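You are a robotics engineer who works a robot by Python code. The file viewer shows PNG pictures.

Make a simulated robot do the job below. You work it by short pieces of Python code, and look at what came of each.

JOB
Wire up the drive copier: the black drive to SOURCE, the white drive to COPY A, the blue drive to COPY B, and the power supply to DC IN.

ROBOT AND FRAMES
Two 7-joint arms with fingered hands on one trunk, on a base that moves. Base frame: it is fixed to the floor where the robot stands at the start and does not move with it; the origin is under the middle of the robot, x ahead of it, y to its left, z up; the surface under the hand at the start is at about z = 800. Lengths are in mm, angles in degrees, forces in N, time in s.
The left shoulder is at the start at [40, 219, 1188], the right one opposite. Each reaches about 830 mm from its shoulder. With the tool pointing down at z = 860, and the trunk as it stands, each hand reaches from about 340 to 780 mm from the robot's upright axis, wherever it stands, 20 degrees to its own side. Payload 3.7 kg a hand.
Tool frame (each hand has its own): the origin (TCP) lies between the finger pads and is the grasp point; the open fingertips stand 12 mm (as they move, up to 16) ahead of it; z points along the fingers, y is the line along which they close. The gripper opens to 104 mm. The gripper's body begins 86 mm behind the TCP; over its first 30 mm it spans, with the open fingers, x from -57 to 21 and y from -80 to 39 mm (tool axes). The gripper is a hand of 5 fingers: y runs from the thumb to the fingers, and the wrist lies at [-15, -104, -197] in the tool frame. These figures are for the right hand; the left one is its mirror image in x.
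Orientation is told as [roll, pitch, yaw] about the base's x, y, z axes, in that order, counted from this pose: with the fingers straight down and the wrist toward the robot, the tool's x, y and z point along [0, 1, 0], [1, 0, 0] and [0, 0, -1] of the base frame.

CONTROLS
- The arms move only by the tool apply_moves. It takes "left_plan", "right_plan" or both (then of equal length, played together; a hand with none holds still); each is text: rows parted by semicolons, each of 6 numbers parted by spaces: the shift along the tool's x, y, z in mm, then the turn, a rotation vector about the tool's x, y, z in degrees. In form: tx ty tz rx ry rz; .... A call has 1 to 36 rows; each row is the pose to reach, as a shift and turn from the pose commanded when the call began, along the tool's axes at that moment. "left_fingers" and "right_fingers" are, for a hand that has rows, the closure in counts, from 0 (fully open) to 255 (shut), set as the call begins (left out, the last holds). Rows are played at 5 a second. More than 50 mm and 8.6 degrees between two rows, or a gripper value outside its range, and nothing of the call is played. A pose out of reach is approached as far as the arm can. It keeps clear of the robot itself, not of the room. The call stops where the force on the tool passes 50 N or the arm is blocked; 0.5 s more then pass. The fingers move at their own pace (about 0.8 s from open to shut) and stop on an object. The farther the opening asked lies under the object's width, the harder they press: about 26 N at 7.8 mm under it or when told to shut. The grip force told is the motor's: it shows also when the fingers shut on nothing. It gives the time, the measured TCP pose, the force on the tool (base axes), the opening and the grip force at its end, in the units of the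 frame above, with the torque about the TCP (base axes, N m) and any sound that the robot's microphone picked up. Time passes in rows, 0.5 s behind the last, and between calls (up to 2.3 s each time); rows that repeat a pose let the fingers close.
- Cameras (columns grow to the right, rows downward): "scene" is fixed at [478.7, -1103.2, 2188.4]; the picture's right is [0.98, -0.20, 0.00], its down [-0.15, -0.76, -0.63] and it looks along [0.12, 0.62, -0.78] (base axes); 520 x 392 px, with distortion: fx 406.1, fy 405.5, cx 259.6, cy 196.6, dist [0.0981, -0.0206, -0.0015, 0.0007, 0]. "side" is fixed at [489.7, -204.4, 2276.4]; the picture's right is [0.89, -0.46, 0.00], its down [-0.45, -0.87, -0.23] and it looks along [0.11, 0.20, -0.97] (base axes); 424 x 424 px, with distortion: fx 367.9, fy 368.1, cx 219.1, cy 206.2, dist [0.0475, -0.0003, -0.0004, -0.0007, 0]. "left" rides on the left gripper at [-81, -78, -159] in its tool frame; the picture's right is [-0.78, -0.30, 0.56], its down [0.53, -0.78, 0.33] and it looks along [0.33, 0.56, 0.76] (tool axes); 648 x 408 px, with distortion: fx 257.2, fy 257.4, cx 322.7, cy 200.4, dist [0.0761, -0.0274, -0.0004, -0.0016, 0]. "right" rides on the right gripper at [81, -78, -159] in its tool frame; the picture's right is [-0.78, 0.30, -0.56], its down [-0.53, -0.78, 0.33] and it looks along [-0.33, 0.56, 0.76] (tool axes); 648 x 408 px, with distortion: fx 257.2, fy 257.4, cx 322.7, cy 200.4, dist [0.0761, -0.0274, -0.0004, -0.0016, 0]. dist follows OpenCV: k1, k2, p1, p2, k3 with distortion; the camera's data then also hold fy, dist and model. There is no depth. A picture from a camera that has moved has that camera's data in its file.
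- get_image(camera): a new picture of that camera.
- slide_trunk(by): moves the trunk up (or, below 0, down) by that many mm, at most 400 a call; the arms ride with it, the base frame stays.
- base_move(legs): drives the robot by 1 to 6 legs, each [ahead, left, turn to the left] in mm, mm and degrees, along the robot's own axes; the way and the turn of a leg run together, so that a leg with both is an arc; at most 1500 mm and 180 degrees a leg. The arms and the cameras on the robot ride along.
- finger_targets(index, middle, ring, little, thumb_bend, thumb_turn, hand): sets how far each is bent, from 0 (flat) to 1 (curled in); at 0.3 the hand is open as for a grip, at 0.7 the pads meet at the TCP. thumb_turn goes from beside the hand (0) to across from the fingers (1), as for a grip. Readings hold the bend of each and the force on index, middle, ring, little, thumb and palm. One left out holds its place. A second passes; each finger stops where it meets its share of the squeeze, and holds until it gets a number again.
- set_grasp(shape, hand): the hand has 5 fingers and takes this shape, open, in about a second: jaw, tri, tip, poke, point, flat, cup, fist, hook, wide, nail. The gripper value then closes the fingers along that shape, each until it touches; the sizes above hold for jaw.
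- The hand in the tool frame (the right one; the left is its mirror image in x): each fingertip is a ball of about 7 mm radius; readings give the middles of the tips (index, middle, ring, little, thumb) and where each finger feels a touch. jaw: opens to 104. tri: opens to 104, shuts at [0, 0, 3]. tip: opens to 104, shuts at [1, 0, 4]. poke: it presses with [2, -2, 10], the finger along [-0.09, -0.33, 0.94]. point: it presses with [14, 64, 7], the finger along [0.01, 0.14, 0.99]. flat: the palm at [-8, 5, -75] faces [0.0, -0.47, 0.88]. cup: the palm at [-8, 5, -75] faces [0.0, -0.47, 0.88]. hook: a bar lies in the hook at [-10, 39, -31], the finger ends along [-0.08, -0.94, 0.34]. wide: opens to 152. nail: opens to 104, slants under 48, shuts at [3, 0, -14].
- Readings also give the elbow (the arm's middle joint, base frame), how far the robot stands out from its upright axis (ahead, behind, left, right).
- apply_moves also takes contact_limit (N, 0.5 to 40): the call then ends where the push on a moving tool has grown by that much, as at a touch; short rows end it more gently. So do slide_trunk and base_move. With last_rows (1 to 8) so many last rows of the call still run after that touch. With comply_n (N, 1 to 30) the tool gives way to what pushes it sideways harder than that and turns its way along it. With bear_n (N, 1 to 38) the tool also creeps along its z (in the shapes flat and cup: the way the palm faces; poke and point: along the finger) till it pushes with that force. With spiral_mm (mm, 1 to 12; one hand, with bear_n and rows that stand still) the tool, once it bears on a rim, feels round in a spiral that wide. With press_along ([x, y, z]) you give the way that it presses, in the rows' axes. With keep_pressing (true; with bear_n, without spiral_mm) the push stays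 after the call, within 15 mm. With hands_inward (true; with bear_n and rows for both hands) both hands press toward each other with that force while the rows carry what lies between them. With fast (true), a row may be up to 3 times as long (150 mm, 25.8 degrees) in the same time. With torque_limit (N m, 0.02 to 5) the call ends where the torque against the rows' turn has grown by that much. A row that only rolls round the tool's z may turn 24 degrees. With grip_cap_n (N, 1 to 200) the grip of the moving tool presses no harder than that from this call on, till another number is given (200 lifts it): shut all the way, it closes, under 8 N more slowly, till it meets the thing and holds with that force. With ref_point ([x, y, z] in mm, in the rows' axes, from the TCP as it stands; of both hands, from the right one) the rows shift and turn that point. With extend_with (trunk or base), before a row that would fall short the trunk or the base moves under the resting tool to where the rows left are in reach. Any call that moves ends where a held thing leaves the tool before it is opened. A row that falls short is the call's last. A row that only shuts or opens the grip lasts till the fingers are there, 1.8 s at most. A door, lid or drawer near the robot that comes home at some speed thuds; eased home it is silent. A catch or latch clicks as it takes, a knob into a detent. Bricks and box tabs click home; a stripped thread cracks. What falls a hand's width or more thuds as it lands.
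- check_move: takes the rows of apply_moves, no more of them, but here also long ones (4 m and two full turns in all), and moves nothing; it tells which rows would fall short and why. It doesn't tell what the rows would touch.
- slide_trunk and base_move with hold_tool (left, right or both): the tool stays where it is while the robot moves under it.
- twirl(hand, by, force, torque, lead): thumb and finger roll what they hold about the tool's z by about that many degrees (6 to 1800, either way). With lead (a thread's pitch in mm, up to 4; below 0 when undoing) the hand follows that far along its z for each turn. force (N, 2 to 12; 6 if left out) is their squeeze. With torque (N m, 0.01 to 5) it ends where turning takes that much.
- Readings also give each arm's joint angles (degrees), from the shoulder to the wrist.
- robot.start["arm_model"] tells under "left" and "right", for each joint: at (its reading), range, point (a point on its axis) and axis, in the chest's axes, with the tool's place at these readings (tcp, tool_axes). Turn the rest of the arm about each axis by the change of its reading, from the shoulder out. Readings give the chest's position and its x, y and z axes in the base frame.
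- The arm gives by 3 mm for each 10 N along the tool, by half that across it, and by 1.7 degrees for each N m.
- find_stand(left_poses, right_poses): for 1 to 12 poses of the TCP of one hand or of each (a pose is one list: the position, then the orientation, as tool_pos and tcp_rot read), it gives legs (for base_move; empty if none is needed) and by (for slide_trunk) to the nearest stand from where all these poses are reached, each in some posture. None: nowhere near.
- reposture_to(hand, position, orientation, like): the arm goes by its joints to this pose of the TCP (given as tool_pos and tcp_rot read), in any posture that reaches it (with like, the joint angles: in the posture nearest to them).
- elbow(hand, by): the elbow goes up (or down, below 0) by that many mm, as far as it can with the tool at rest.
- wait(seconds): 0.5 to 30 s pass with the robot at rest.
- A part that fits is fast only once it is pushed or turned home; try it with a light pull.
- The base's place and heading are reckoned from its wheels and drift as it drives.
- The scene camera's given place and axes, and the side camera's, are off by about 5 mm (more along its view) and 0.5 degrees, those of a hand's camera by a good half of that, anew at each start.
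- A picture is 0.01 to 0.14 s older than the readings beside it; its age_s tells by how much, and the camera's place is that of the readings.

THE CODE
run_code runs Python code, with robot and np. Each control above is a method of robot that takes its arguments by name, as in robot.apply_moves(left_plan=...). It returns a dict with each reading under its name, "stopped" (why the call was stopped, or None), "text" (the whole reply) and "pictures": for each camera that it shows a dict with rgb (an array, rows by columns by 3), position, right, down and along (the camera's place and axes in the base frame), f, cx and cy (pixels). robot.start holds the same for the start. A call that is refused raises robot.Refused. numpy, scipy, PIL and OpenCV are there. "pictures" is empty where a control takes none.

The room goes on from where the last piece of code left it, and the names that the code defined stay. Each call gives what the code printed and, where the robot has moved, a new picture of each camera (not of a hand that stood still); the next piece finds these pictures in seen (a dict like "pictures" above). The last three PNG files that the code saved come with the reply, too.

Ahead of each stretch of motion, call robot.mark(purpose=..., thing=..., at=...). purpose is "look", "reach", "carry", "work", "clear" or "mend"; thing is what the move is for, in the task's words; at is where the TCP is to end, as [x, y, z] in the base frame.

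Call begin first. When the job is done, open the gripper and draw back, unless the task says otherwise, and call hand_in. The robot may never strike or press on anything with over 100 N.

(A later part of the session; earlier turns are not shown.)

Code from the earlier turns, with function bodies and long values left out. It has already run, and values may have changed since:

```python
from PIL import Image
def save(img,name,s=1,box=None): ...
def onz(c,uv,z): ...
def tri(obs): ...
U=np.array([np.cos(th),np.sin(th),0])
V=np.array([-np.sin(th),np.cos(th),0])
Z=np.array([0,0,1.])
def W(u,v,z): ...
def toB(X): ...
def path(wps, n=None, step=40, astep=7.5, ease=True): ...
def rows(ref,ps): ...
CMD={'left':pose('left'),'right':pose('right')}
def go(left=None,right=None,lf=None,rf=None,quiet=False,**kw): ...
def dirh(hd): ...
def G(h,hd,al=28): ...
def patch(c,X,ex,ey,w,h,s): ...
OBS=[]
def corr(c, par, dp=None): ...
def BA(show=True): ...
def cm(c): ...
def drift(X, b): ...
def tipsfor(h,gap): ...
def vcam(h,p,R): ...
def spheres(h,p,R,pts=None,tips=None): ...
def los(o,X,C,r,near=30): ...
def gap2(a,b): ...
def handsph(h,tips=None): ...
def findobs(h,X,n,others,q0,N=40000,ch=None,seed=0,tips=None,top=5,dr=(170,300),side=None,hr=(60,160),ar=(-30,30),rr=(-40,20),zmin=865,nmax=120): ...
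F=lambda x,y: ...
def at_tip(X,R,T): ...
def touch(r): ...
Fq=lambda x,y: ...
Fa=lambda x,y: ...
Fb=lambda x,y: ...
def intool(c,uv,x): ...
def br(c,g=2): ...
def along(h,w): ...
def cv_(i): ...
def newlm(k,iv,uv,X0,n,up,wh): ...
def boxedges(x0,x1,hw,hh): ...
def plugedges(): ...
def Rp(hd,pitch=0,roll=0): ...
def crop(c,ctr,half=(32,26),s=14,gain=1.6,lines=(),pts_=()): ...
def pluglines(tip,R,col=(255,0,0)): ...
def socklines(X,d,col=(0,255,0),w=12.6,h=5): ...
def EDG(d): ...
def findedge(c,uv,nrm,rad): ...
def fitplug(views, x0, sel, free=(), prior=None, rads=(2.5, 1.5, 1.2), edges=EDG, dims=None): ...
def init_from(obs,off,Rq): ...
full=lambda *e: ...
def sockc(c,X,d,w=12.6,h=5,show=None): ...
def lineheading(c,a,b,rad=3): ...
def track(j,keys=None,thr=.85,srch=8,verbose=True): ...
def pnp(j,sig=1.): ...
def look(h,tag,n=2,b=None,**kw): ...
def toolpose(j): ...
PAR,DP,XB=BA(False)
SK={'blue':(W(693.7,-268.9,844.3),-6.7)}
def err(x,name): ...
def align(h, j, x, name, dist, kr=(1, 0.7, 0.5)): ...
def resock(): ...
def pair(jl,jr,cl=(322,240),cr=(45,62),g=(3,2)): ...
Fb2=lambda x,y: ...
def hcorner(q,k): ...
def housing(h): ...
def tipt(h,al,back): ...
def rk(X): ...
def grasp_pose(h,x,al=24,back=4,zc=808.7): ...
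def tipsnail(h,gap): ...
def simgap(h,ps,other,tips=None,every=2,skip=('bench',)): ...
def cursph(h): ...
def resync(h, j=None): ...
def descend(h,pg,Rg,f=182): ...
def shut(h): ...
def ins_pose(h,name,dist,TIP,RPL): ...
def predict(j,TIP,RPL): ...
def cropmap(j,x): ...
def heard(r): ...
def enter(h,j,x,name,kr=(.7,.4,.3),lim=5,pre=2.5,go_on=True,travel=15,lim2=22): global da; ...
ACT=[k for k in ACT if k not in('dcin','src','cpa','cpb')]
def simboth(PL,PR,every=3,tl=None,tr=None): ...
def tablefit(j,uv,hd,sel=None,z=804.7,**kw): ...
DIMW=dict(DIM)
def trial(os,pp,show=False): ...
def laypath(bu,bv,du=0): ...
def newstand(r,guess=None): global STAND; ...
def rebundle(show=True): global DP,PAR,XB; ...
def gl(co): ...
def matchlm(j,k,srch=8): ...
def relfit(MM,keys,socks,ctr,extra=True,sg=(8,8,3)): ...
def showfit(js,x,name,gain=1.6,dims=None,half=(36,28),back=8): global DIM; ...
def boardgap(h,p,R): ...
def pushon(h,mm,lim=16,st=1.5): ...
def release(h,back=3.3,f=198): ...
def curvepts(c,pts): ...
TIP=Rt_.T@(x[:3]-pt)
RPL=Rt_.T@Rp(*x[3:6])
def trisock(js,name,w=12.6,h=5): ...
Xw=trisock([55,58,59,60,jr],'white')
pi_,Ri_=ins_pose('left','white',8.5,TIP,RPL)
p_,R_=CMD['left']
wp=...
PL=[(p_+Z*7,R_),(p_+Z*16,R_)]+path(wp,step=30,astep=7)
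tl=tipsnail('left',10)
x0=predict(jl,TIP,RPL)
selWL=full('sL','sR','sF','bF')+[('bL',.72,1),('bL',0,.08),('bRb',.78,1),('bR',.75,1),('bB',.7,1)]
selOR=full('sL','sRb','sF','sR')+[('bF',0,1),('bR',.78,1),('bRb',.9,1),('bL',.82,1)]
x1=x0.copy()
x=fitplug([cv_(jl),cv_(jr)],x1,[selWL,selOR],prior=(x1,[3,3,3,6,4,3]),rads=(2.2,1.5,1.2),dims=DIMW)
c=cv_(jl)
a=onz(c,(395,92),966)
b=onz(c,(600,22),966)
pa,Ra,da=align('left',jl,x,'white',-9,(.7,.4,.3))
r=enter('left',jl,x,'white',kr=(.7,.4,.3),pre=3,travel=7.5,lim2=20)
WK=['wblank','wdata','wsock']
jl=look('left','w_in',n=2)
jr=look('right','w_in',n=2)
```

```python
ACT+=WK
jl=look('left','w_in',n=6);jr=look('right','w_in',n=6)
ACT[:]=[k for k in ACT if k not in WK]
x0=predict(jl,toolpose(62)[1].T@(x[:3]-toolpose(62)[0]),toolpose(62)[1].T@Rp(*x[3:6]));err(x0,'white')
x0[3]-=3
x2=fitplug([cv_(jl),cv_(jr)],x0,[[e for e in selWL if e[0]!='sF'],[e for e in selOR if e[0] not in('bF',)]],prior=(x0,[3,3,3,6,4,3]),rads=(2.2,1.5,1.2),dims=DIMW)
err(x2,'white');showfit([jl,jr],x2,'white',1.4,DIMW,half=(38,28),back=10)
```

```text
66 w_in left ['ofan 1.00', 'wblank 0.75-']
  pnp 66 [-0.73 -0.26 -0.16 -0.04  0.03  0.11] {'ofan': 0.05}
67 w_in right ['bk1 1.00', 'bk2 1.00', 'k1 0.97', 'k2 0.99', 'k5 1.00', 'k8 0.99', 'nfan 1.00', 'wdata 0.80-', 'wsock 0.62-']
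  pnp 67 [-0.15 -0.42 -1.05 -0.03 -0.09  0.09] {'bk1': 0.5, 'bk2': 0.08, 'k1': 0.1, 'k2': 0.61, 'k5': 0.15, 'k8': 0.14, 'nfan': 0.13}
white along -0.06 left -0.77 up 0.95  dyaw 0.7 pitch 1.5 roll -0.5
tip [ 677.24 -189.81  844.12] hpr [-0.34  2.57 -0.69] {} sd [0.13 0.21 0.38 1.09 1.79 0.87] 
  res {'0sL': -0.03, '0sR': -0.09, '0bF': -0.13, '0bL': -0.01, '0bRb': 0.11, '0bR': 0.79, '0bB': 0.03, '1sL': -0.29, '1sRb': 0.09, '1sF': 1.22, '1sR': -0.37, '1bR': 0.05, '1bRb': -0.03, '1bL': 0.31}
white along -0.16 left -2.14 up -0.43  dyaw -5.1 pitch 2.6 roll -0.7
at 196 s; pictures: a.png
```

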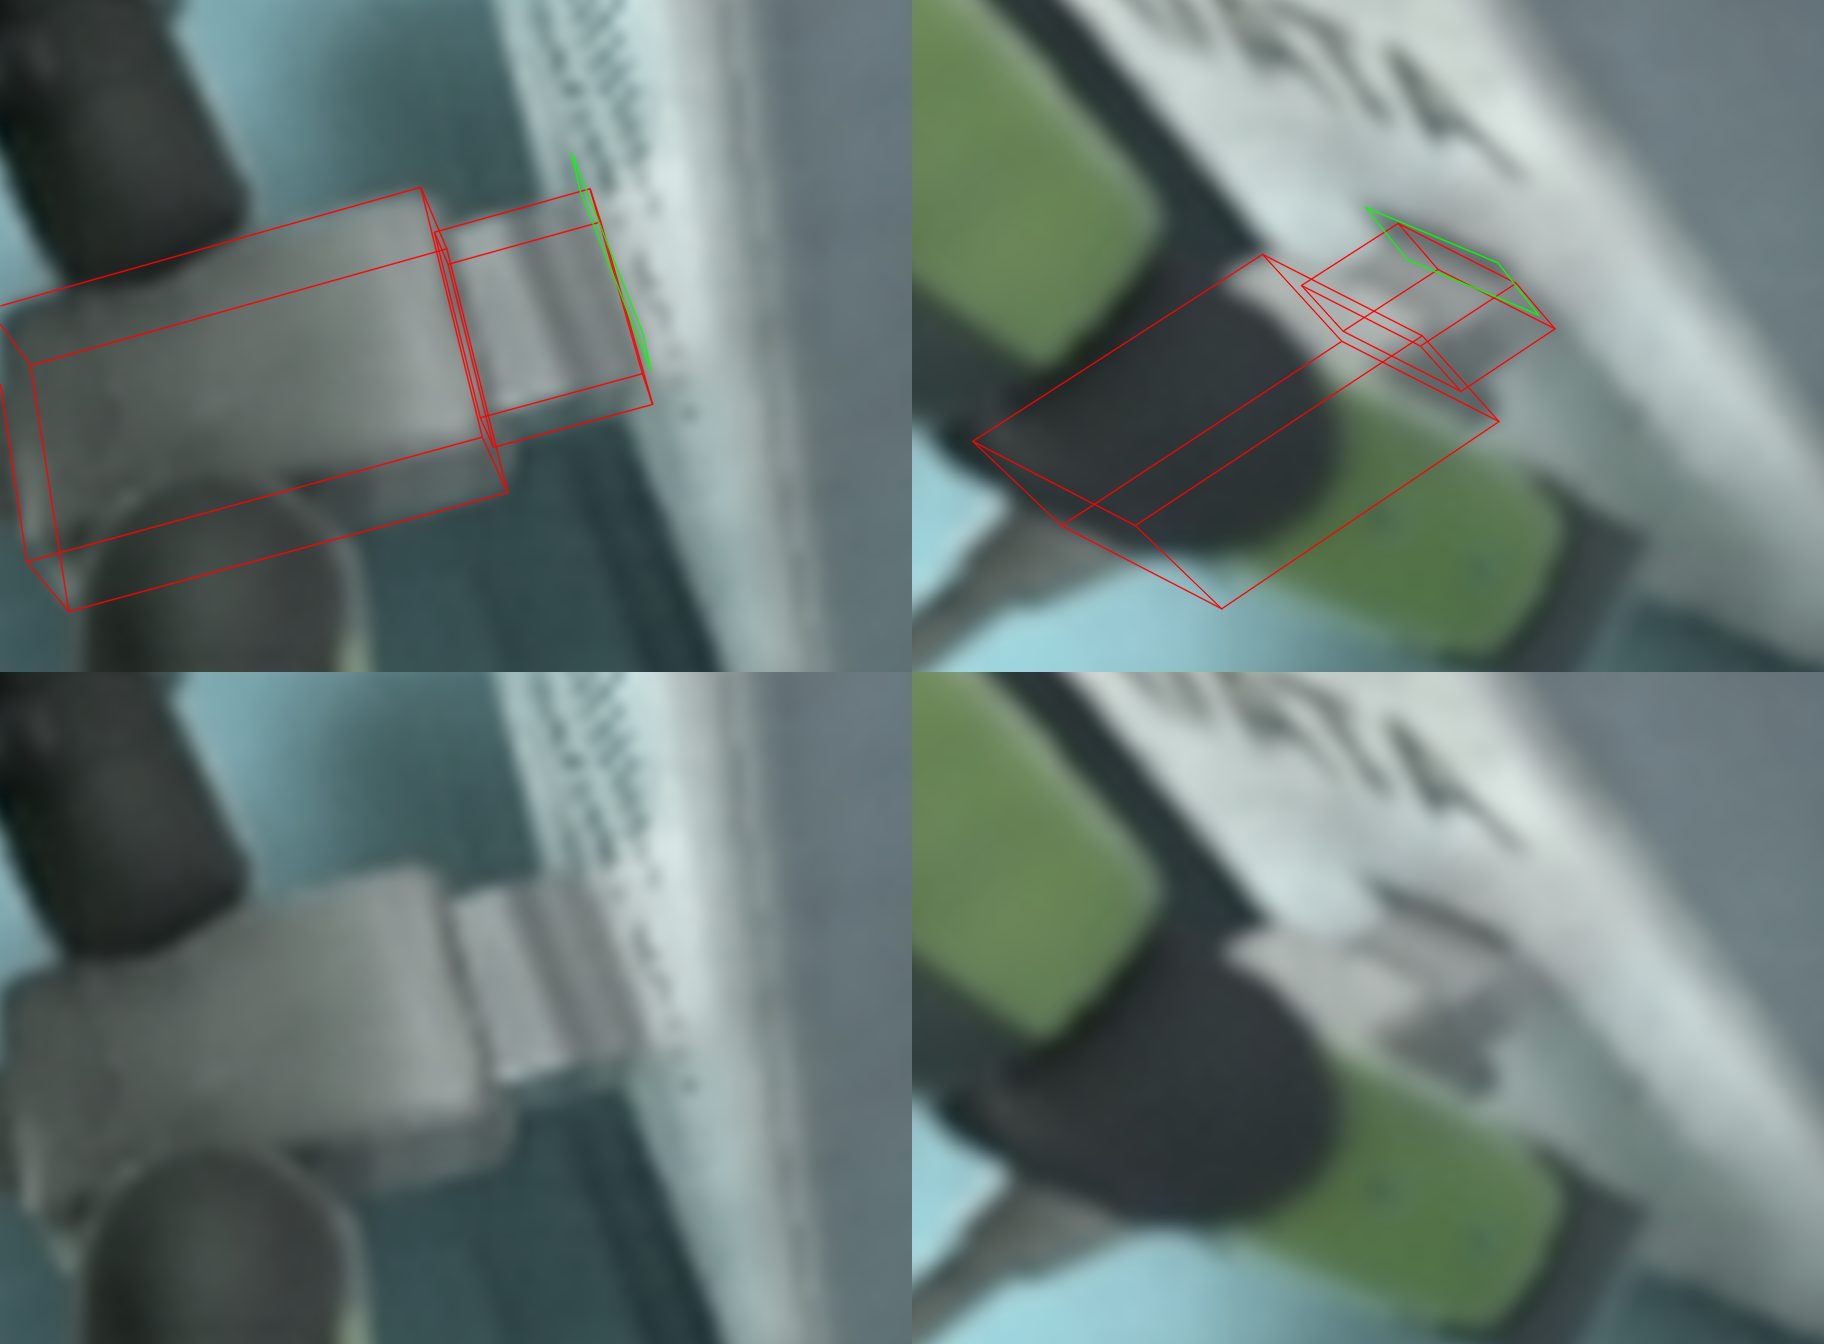

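```python
x2b=x2.copy();x2b[:3]+=V*.6
pa,Ra,da=align('left',jl,x2b,'white',2.2,(.55,.3,.3))
robot.mark(purpose='mend',thing='white cable plug at the white drive',at=pa.round().tolist())
r=go(left=path([CMD['left'],(pa,Ra)],n=2,ease=False))
pt,Rt_=toolpose(jl);TIP=Rt_.T@(x2b[:3]-pt);RPL=Rt_.T@Rp(*x2[3:6])
jl=look('left','w_2',n=6);jr=look('right','w_2',n=6)
x0=predict(jl,TIP,RPL);err(x0,'white')
x=fitplug([cv_(jl),cv_(jr)],x0,[selWL,[e for e in selOR if e[0] not in('bF',)]],prior=(x0,[3,3,3,6,4,3]),rads=(2.2,1.5,1.2),dims=DIMW)
err(x,'white');showfit([jl,jr],x,'white',1.4,DIMW,half=(38,28),back=10);print(r['left_fingertips'],touch(r))
```

```text
t 196.9 stopped: None
  left uvz [ 647.2 -180.7  835. ] {'tcp_rot': [-23.2, -0.6, 110.5], 'contact_force': [0.6, -0.7, 0.2], 'torque': [-0.01, 0.02, 0.0], 'finger_gap': 9.1, 'finger_force': 12.2, 'finger forces': [14.8, 0.1, 0.0, 0.0, 14.8, 0.0], 'joint angles': [43.4, -1.4, -39.5, 66.2, -18.5, -111.5, 131.2]}
   ["left joints allow a turn about the tool's z of: [160.0, -60.0]"]
68 w_2 left ['ofan 1.00']
  pnp 68 [-0.94 -0.14  0.18  0.02  0.05  0.14] {'ofan': 0.06}
69 w_2 right ['bk1 1.00', 'bk2 1.00', 'k1 0.98', 'k2 0.99', 'k5 0.98', 'k8 0.99', 'nfan 1.00']
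  pnp 69 [-0.27 -0.19 -0.98 -0.05 -0.09  0.1 ] {'bk1': 0.55, 'bk2': 0.1, 'k1': 0.1, 'k2': 0.7, 'k5': 0.22, 'k8': 0.11, 'nfan': 0.11}
white along 0.29 left -2.48 up 0.61  dyaw -2.4 pitch 2.0 roll -0.4
tip [ 678.08 -187.31  845.03] hpr [ 8.81  1.87 -3.4 ] {} sd [0.16 0.17 0.25 0.91 1.32 0.84] 
  res {'0sL': 0.18, '0sR': -0.09, '0sF': 0.58, '0bF': -0.25, '0bL': -0.05, '0bRb': 0.07, '0bR': -0.09, '0bB': 0.11, '1sL': -0.15, '1sRb': 0.31, '1sF': -0.11, '1sR': -0.07, '1bR': 1.17, '1bRb': -0.31, '1bL': 0.42}
white along 0.89 left 0.28 up 0.47  dyaw 4.0 pitch 1.9 roll -3.4
[[-2.7, 10.9, -12.5], [8.6, -2.6, -58.9], [25.1, -3.4, -65.5], [36.8, -5.8, -70.7], [-3.9, -16.0, -13.9]] ['left_touch: [[-2.2, 5.7, -11.0], -, -, -, [-2.7, -10.4, -11.8]]']
at 197 s; pictures: scene, side, a.png
```

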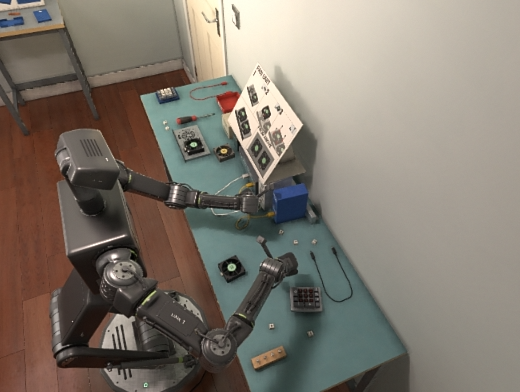

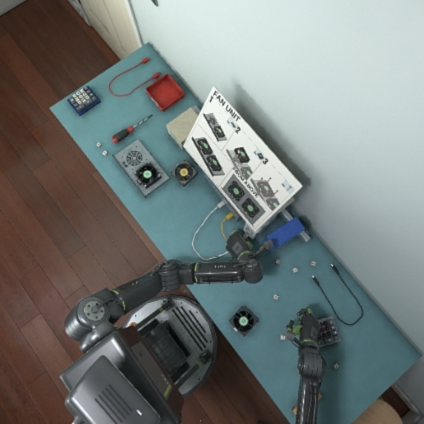

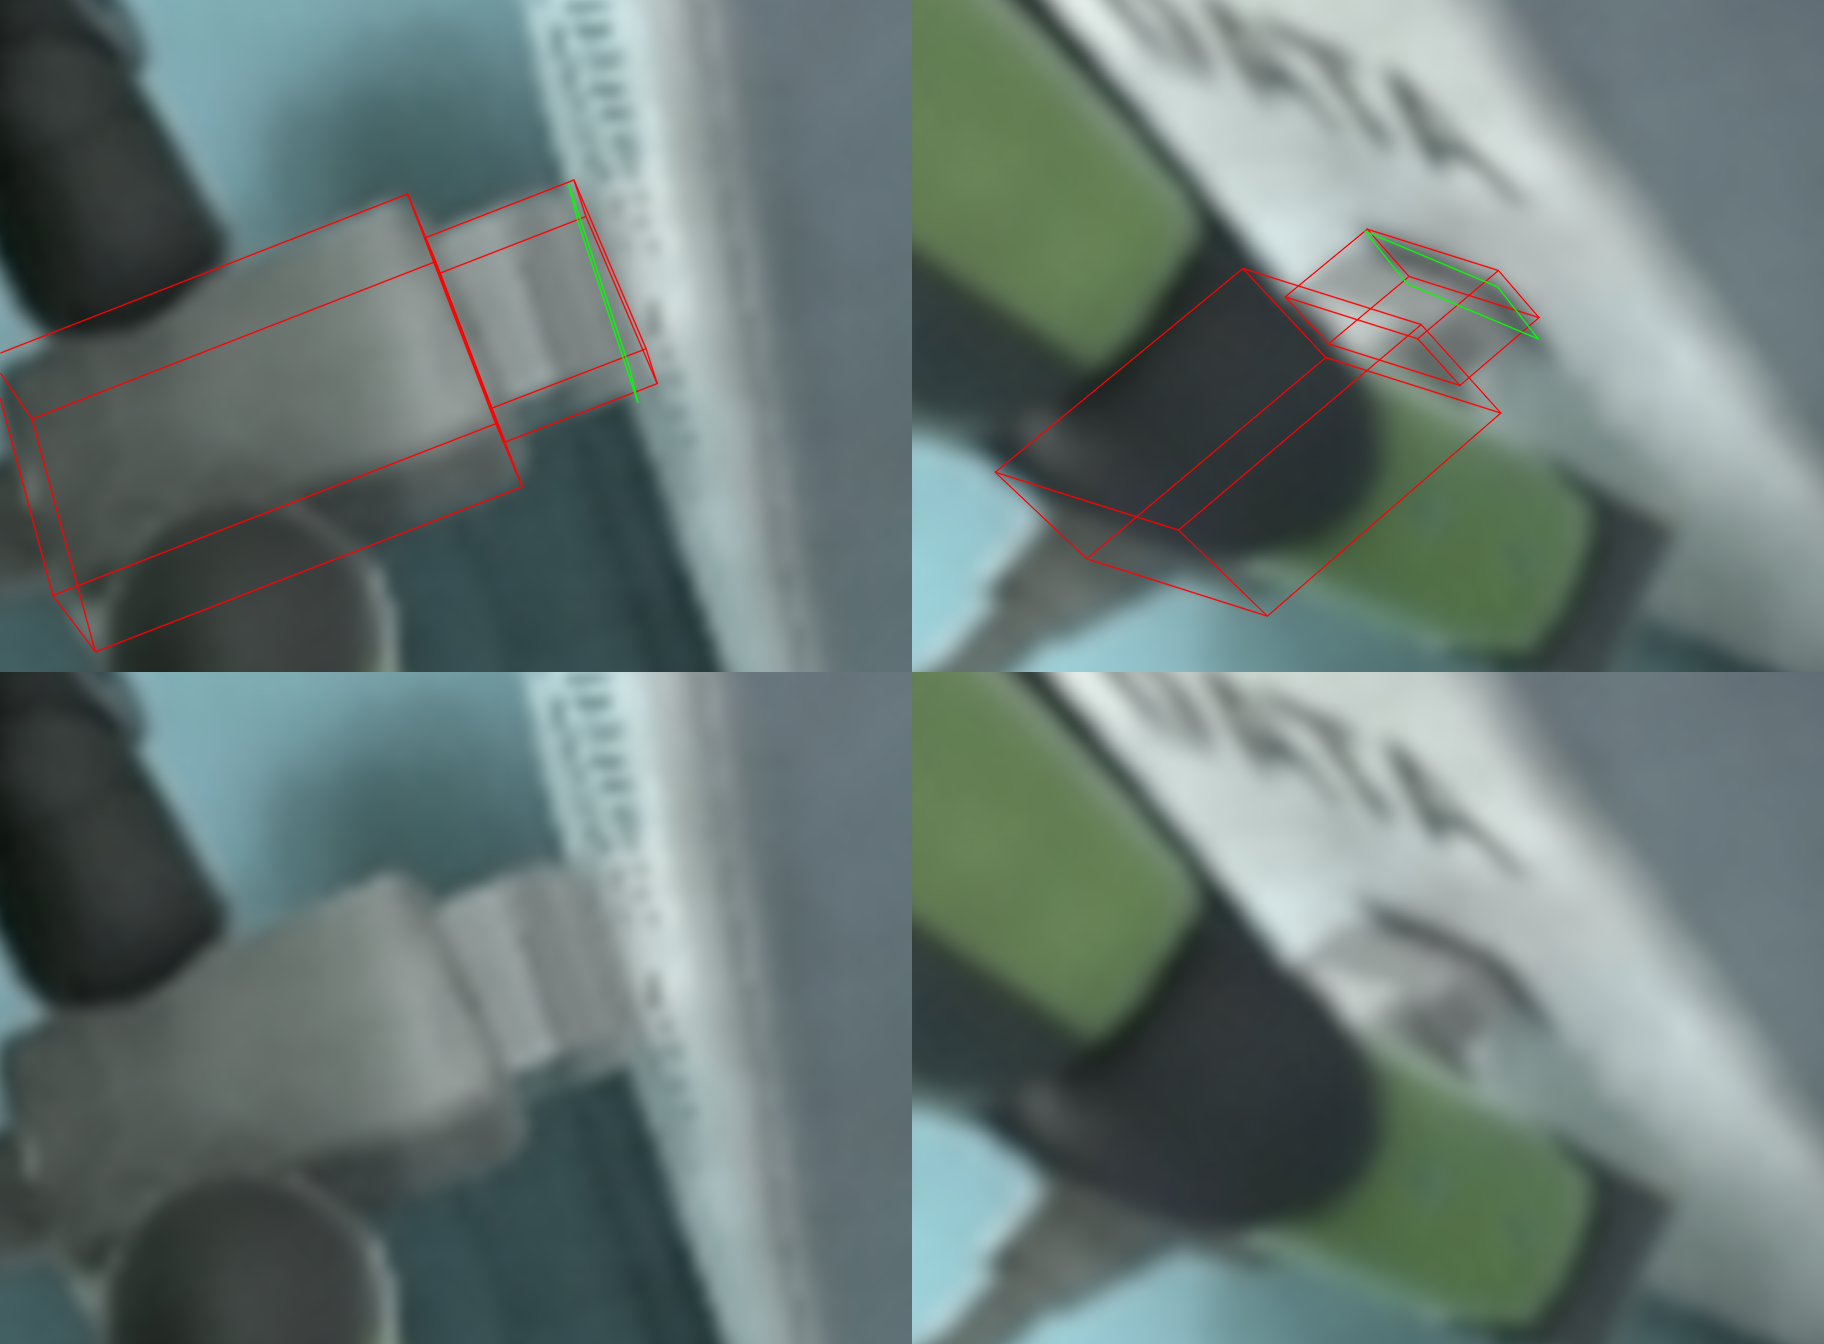

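```python
c=cv_(62);nb=-dirh(-6.7)
Xb=tri([(cv_(62),(460,333)),(cv_(61),(131,62))]);print(toB(Xb[0]),Xb[1])
Xbf=W(701.3,-271,870)
for k_,uv,wh in(('b2',(548,310),(20,22)),('bB',(566,258),(18,22)),('bD',(462,333),(16,20))):
    newlm(k_,62,uv,Xbf,nb,Z,wh);print(k_,toB(XB[k_]))
newlm('ypB',62,(324,133),W(660,-86,849),Z,U,(50,34));newlm('wpA',62,(316,94),W(665,-30,849),Z,U,(50,34))
NEAR=['b2','bB','bD','ypB','wpA','ofan']
for j in(66,68): track(j,keys=NEAR,srch=5);pnp(j)
for j in(67,69): DP[j]=DP[63].copy()
ims=[crop(cv_(j),(53,50),s=24,half=(14,11),gain=1.3)[0] for j in(63,67,69)]
Image.fromarray(np.hstack(ims)).save('b.png')
for j,jj,xx in((66,67,x2),(68,69,x)):
    xx=fitplug([cv_(j),cv_(jj)],xx[:6],[[e for e in selWL if e[0]!='sF'],[e for e in selOR if e[0] not in('bF','sF')]],prior=(xx[:6],[3,3,3,6,3,1.5]),rads=(2.2,1.5,1.2),dims=DIMW);err(xx,'white')
x3=xx;showfit([68,69],x3,'white',1.4,DIMW,half=(38,28),back=10)
```

```text
[ 705.8 -259.1  852.7] [0.6 0.6]
b2 [ 702.4 -261.3  936. ]
bB [ 703.3 -254.1  949.7]
bD [ 702.6 -259.6  865.3]
66 w_in left ['b2 0.98', 'bB 0.98', 'bD 0.97', 'wpA 0.94', 'ofan 1.00']
  pnp 66 [-0.5  -0.04 -1.18  0.1   0.    0.15] {'b2': 0.2, 'bB': 0.15, 'bD': 0.08, 'wpA': 1.99, 'ofan': 0.25}
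68 w_2 left ['ofan 1.00']
  pnp 68 [-0.94 -0.15  0.17  0.01  0.05  0.14] {'ofan': 0.06}
tip [ 677.68 -189.85  844.56] hpr [-0.28  2.84 -1.13] {} sd [0.16 0.2  0.33 1.02 1.59 0.78] 
  res {'0sL': -0.06, '0sR': -0.14, '0bF': -0.13, '0bL': -0.07, '0bRb': 0.28, '0bR': 0.74, '0bB': 0.24, '1sL': 0.57, '1sRb': 0.11, '1sR': -0.32, '1bR': 0.24, '1bRb': -0.21, '1bL': 0.68}
white along 0.27 left -2.22 up 0.01  dyaw -5.1 pitch 2.8 roll -1.1
tip [ 677.89 -187.55  845.88] hpr [10.75  1.04 -4.39] {} sd [0.3  0.23 0.48 1.32 2.07 0.78] 
  res {'0sL': 0.01, '0sR': -0.23, '0bF': -0.09, '0bL': 0.04, '0bRb': 0.42, '0bR': 0.12, '0bB': 0.25, '1sL': -0.18, '1sRb': 0.14, '1sR': -0.38, '1bR': 0.91, '1bRb': -0.68, '1bL': 0.49}
white along 0.68 left 0.06 up 1.32  dyaw 5.9 pitch 1.0 roll -4.4
at 197 s; pictures: a.png
```

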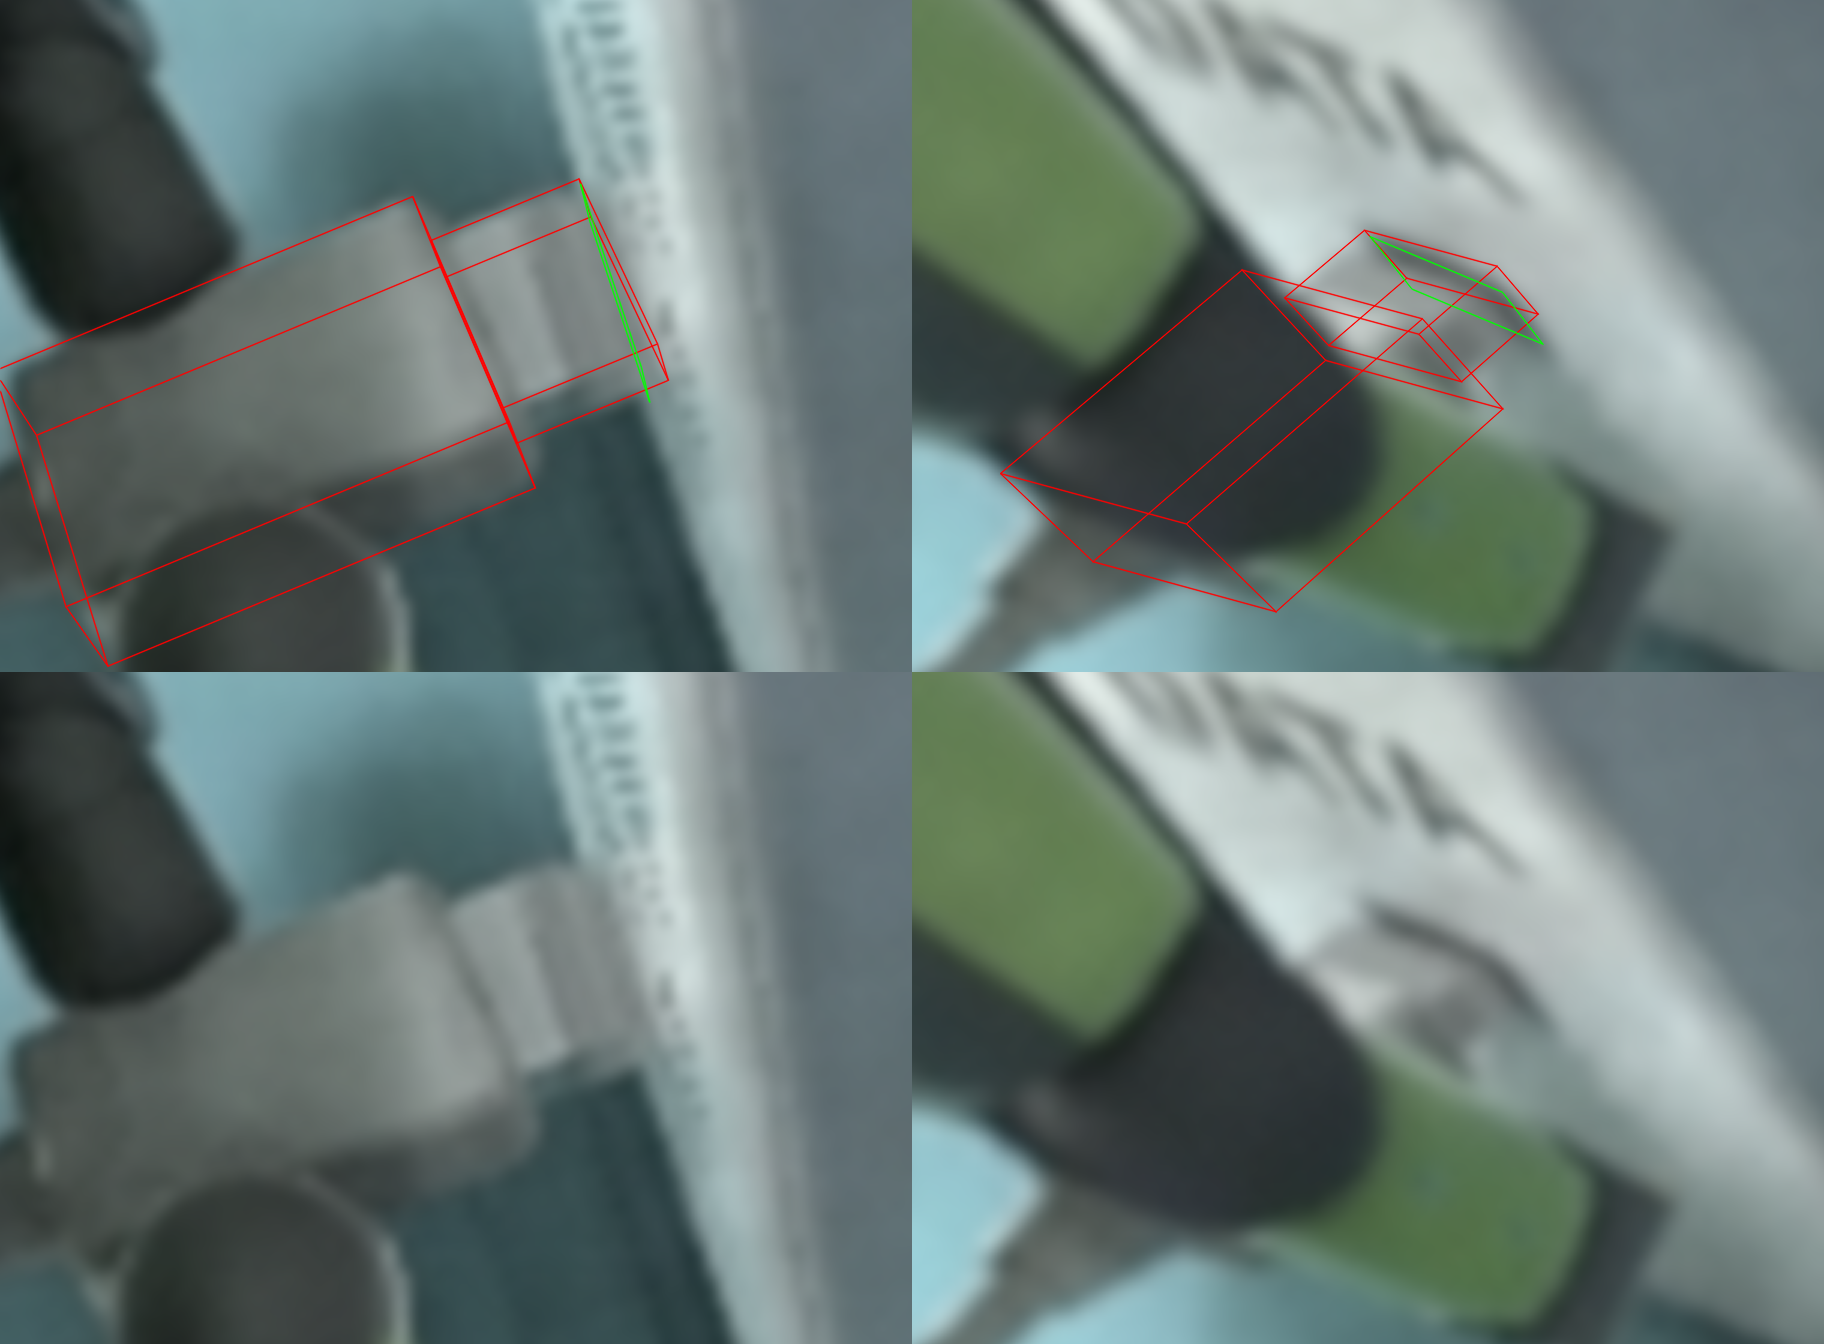

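```python
NEAR=['b2','bB','bD','ofan']
OBS[:]=[o for o in OBS if o[1] not in('wpA','ypB')]
pnp(66);track(68,keys=NEAR,srch=14,thr=.8);pnp(68,sig=1.5)
xx=fitplug([cv_(68),cv_(69)],x[:6],[[e for e in selWL if e[0]!='sF'],[e for e in selOR if e[0] not in('bF','sF')]],prior=(x[:6],[3,3,3,6,3,1.5]),rads=(2.2,1.5,1.2),dims=DIMW);err(xx,'white')
x3=xx;showfit([68,69],x3,'white',1.4,DIMW,half=(38,28),back=10)
ims=[crop(cv_(j),(53,50),s=22,half=(14,11),gain=1.3)[0] for j in(63,67,69)]
save(np.hstack(ims),'d.png');save(np.hstack([br(cv_(66),1.5),br(cv_(68),1.5)]),'e.png',1.4)
```

```text
pnp 66 [-0.41 -0.   -1.3   0.08  0.03  0.17] {'b2': 0.2, 'bB': 0.13, 'bD': 0.09, 'ofan': 0.08}
68 w_2 left ['b2 0.91', 'bB 0.93', 'bD 0.96', 'ofan 1.00']
  pnp 68 [-2.4   1.03 -1.78  0.16  0.06  0.03] {'b2': 0.16, 'bB': 0.12, 'bD': 0.04, 'ofan': 0.03}
tip [ 677.53 -185.65  843.79] hpr [12.36 -5.54 -3.92] {} sd [0.28 0.21 0.36 1.32 2.25 0.84] 
  res {'0sL': 0.07, '0sR': -0.02, '0bF': 0.04, '0bL': -0.24, '0bRb': 0.24, '0bR': -0.03, '0bB': -1.06, '1sL': 0.01, '1sRb': -0.06, '1sR': -0.33, '1bR': 0.26, '1bRb': -0.45, '1bL': 0.93}
white along 0.47 left 1.98 up -0.76  dyaw 7.6 pitch -5.5 roll -3.9
at 197 s; pictures: a.png, d.png, e.png
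```

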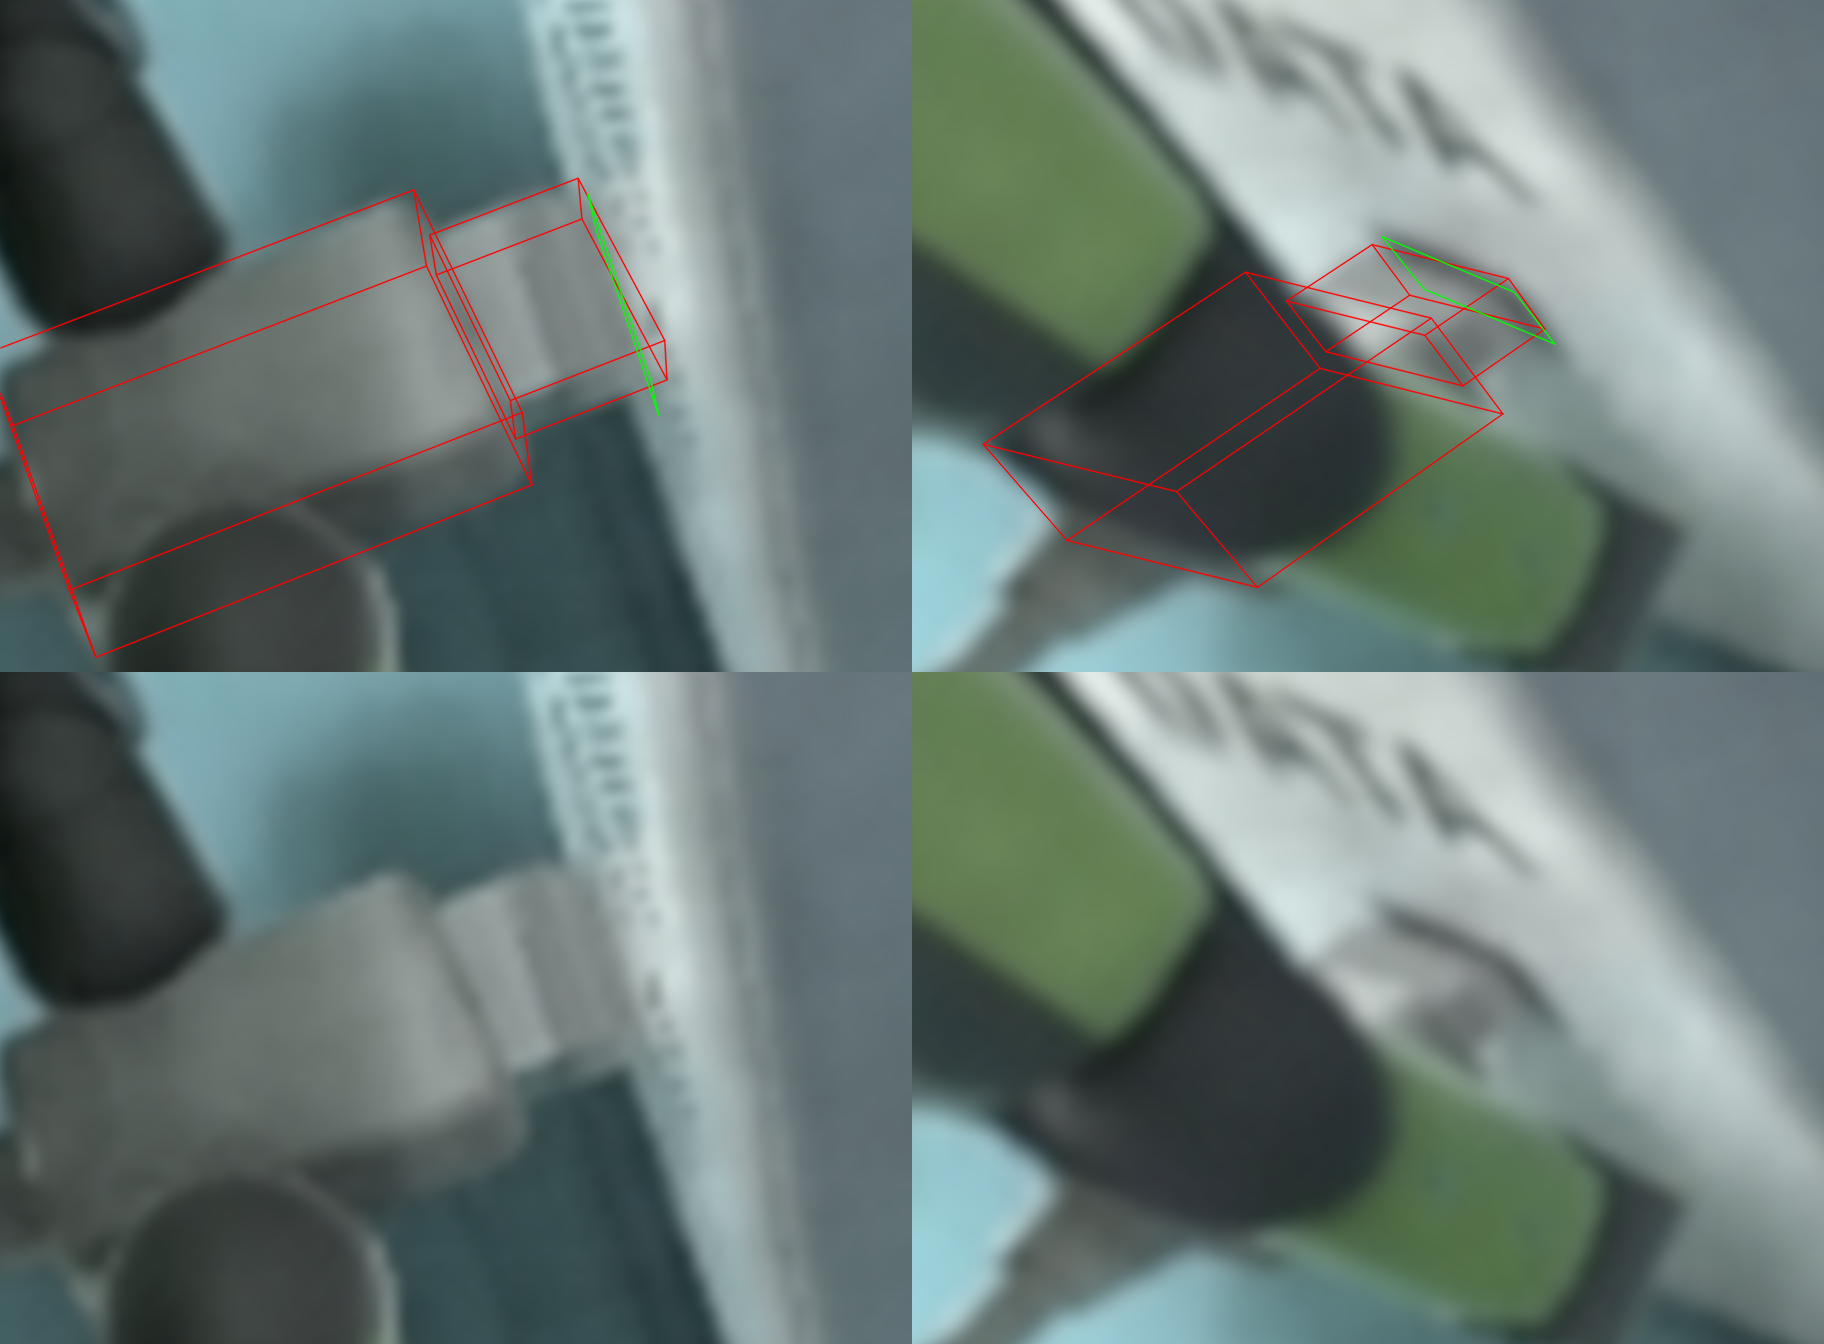

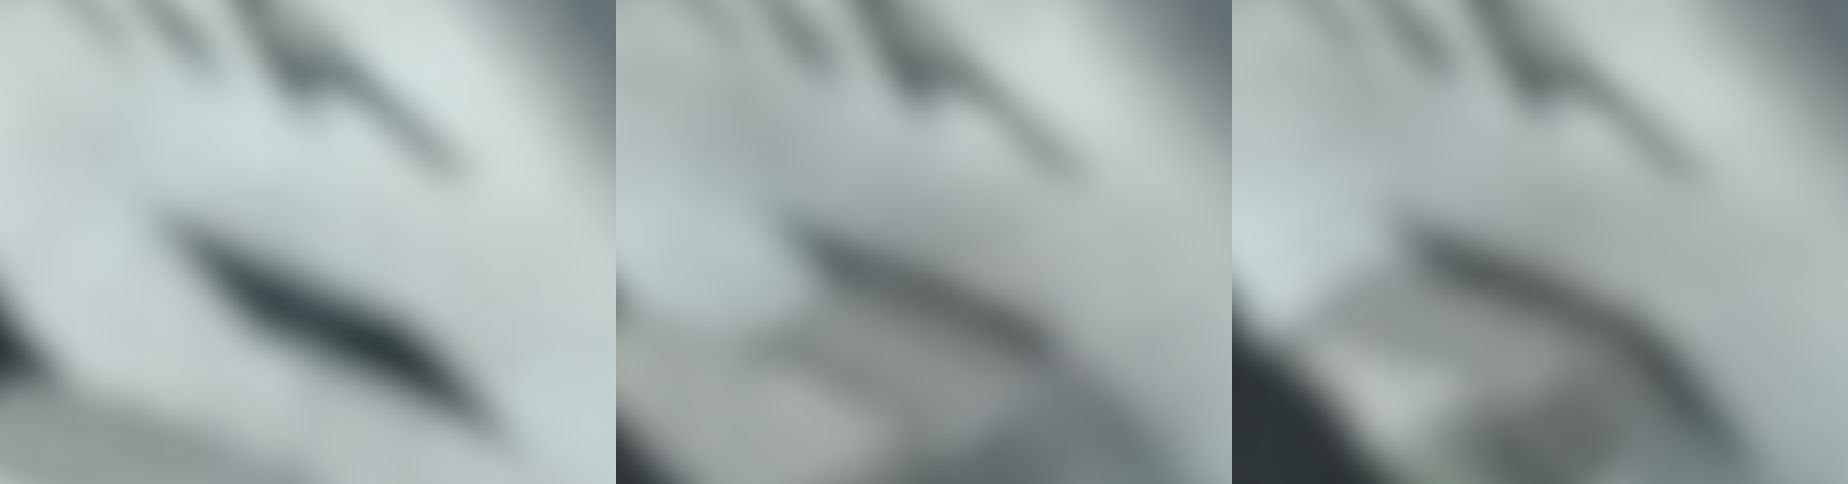

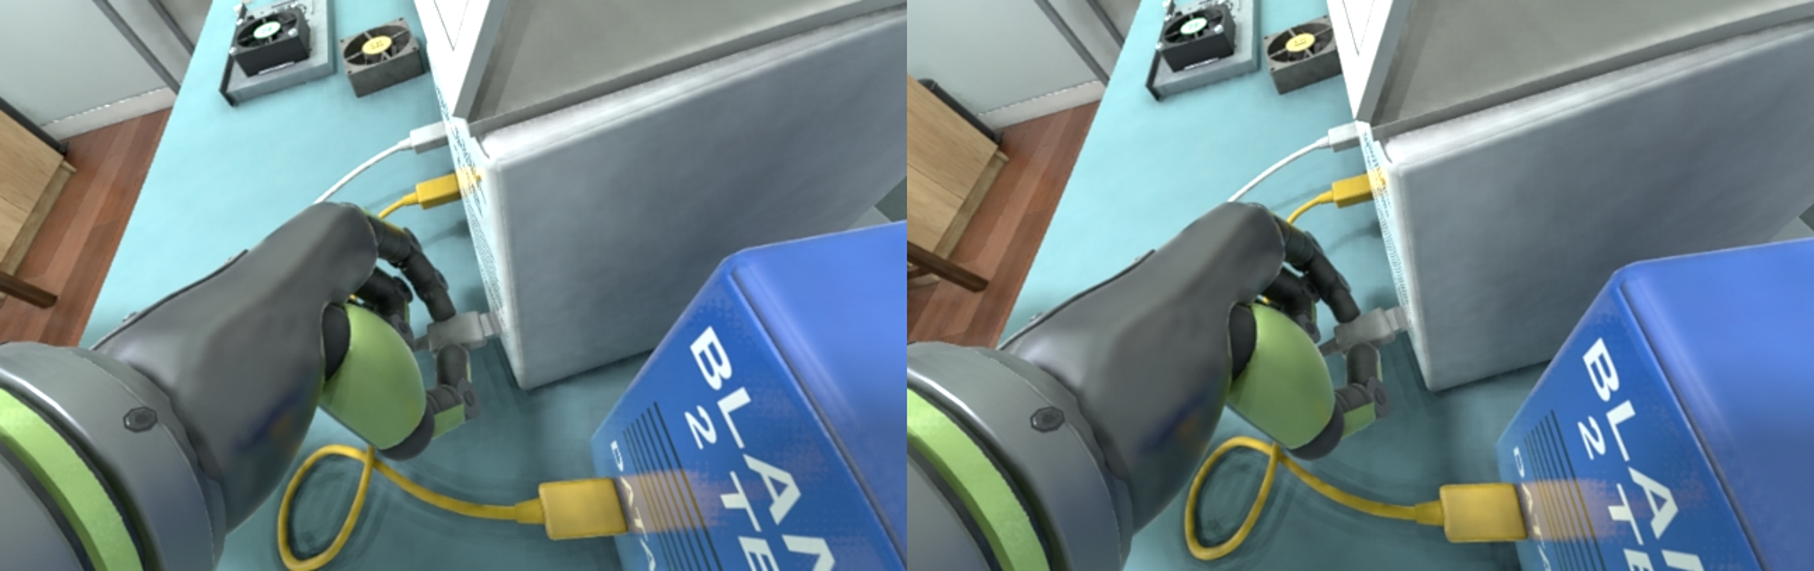

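```python
Xs,hs=SK['white'];xe=np.r_[Xs+Rp(hs)@np.array([-.6,1.8,-.9]),hs+5.5,0,-2]
pa,Ra,da=align('left',68,xe,'white',1.2,(.7,0,.5))
robot.mark(purpose='mend',thing='white cable plug at the white drive',at=pa.round().tolist())
r=go(left=path([CMD['left'],(pa,Ra)],n=2,ease=False))
pt,Rt_=toolpose(68);TIP=Rt_.T@(xe[:3]-pt);RPL=Rt_.T@Rp(*xe[3:6])
jl=look('left','w_3',n=6,keys=NEAR,srch=14,thr=.8);pnp(jl,sig=1.5);jr=look('right','w_3',n=6);DP[jr]=DP[63].copy()
x0=predict(jl,TIP,RPL);err(x0,'white')
x=fitplug([cv_(jl),cv_(jr)],x0,[[e for e in selWL if e[0]!='sF'],[e for e in selOR if e[0] not in('bF','sF')]],prior=(x0,[2,2,2,4,1.5,1]),rads=(1.8,1.4,1.2),dims=DIMW)
err(x,'white');showfit([jl,jr],x,'white',1.4,DIMW,half=(38,28),back=10)
ims=[crop(cv_(j),(53,50),s=22,half=(14,11),gain=1.3)[0] for j in(63,69,jr)]
save(np.hstack(ims),'d.png')
```

```text
t 197.9 stopped: None
  left uvz [ 646.1 -181.3  836.4] {'tcp_rot': [-23.1, -1.3, 106.6], 'contact_force': [-0.5, -0.6, -0.4], 'torque': [0.03, -0.02, -0.01], 'finger_gap': 9.1, 'finger_force': 11.2, 'finger forces': [13.7, 0.1, 0.0, 0.0, 13.7, 0.1], 'joint angles': [42.4, 0.2, -40.6, 69.3, -18.3, -111.0, 128.2]}
   ["left joints allow a turn about the tool's z of: [160.0, -70.0]"]
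70 w_3 left ['b2 0.97', 'bB 0.99', 'bD 0.96', 'ofan 1.00']
  pnp 70 [ 0.35  0.68 -1.02  0.08  0.01  0.32] {'b2': 0.14, 'bB': 0.12, 'bD': 0.1, 'ofan': 0.08}
  pnp 70 [ 0.38  0.69 -1.07  0.08  0.02  0.33] {'b2': 0.14, 'bB': 0.11, 'bD': 0.07, 'ofan': 0.06}
71 w_3 right ['bk1 0.97', 'bk2 0.97', 'k1 0.97', 'k2 0.99', 'k5 0.99', 'k8 0.99', 'nfan 1.00']
  pnp 71 [-0.19 -0.32 -0.88 -0.04 -0.1   0.1 ] {'bk1': 0.4, 'bk2': 0.23, 'k1': 0.11, 'k2': 0.64, 'k5': 0.22, 'k8': 0.08, 'nfan': 0.11}
white along -1.97 left 0.40 up 0.80  dyaw 2.1 pitch -0.1 roll -1.3
tip [ 675.33 -187.11  845.83] hpr [ 8.62 -0.38 -1.78] {} sd [0.15 0.19 0.29 0.81 1.3  0.81] 
  res {'0sL': -0.03, '0sR': -0.18, '0bF': -0.03, '0bL': -0.06, '0bRb': 0.38, '0bR': 0.8, '0bB': 0.45, '1sL': -0.21, '1sRb': 0.01, '1sR': 0.01, '1bR': 0.88, '1bRb': -0.11, '1bL': 0.79}
white along -1.83 left 0.70 up 1.28  dyaw 3.8 pitch -0.4 roll -1.8
at 198 s; pictures: scene, left, side, a.png, d.png
```

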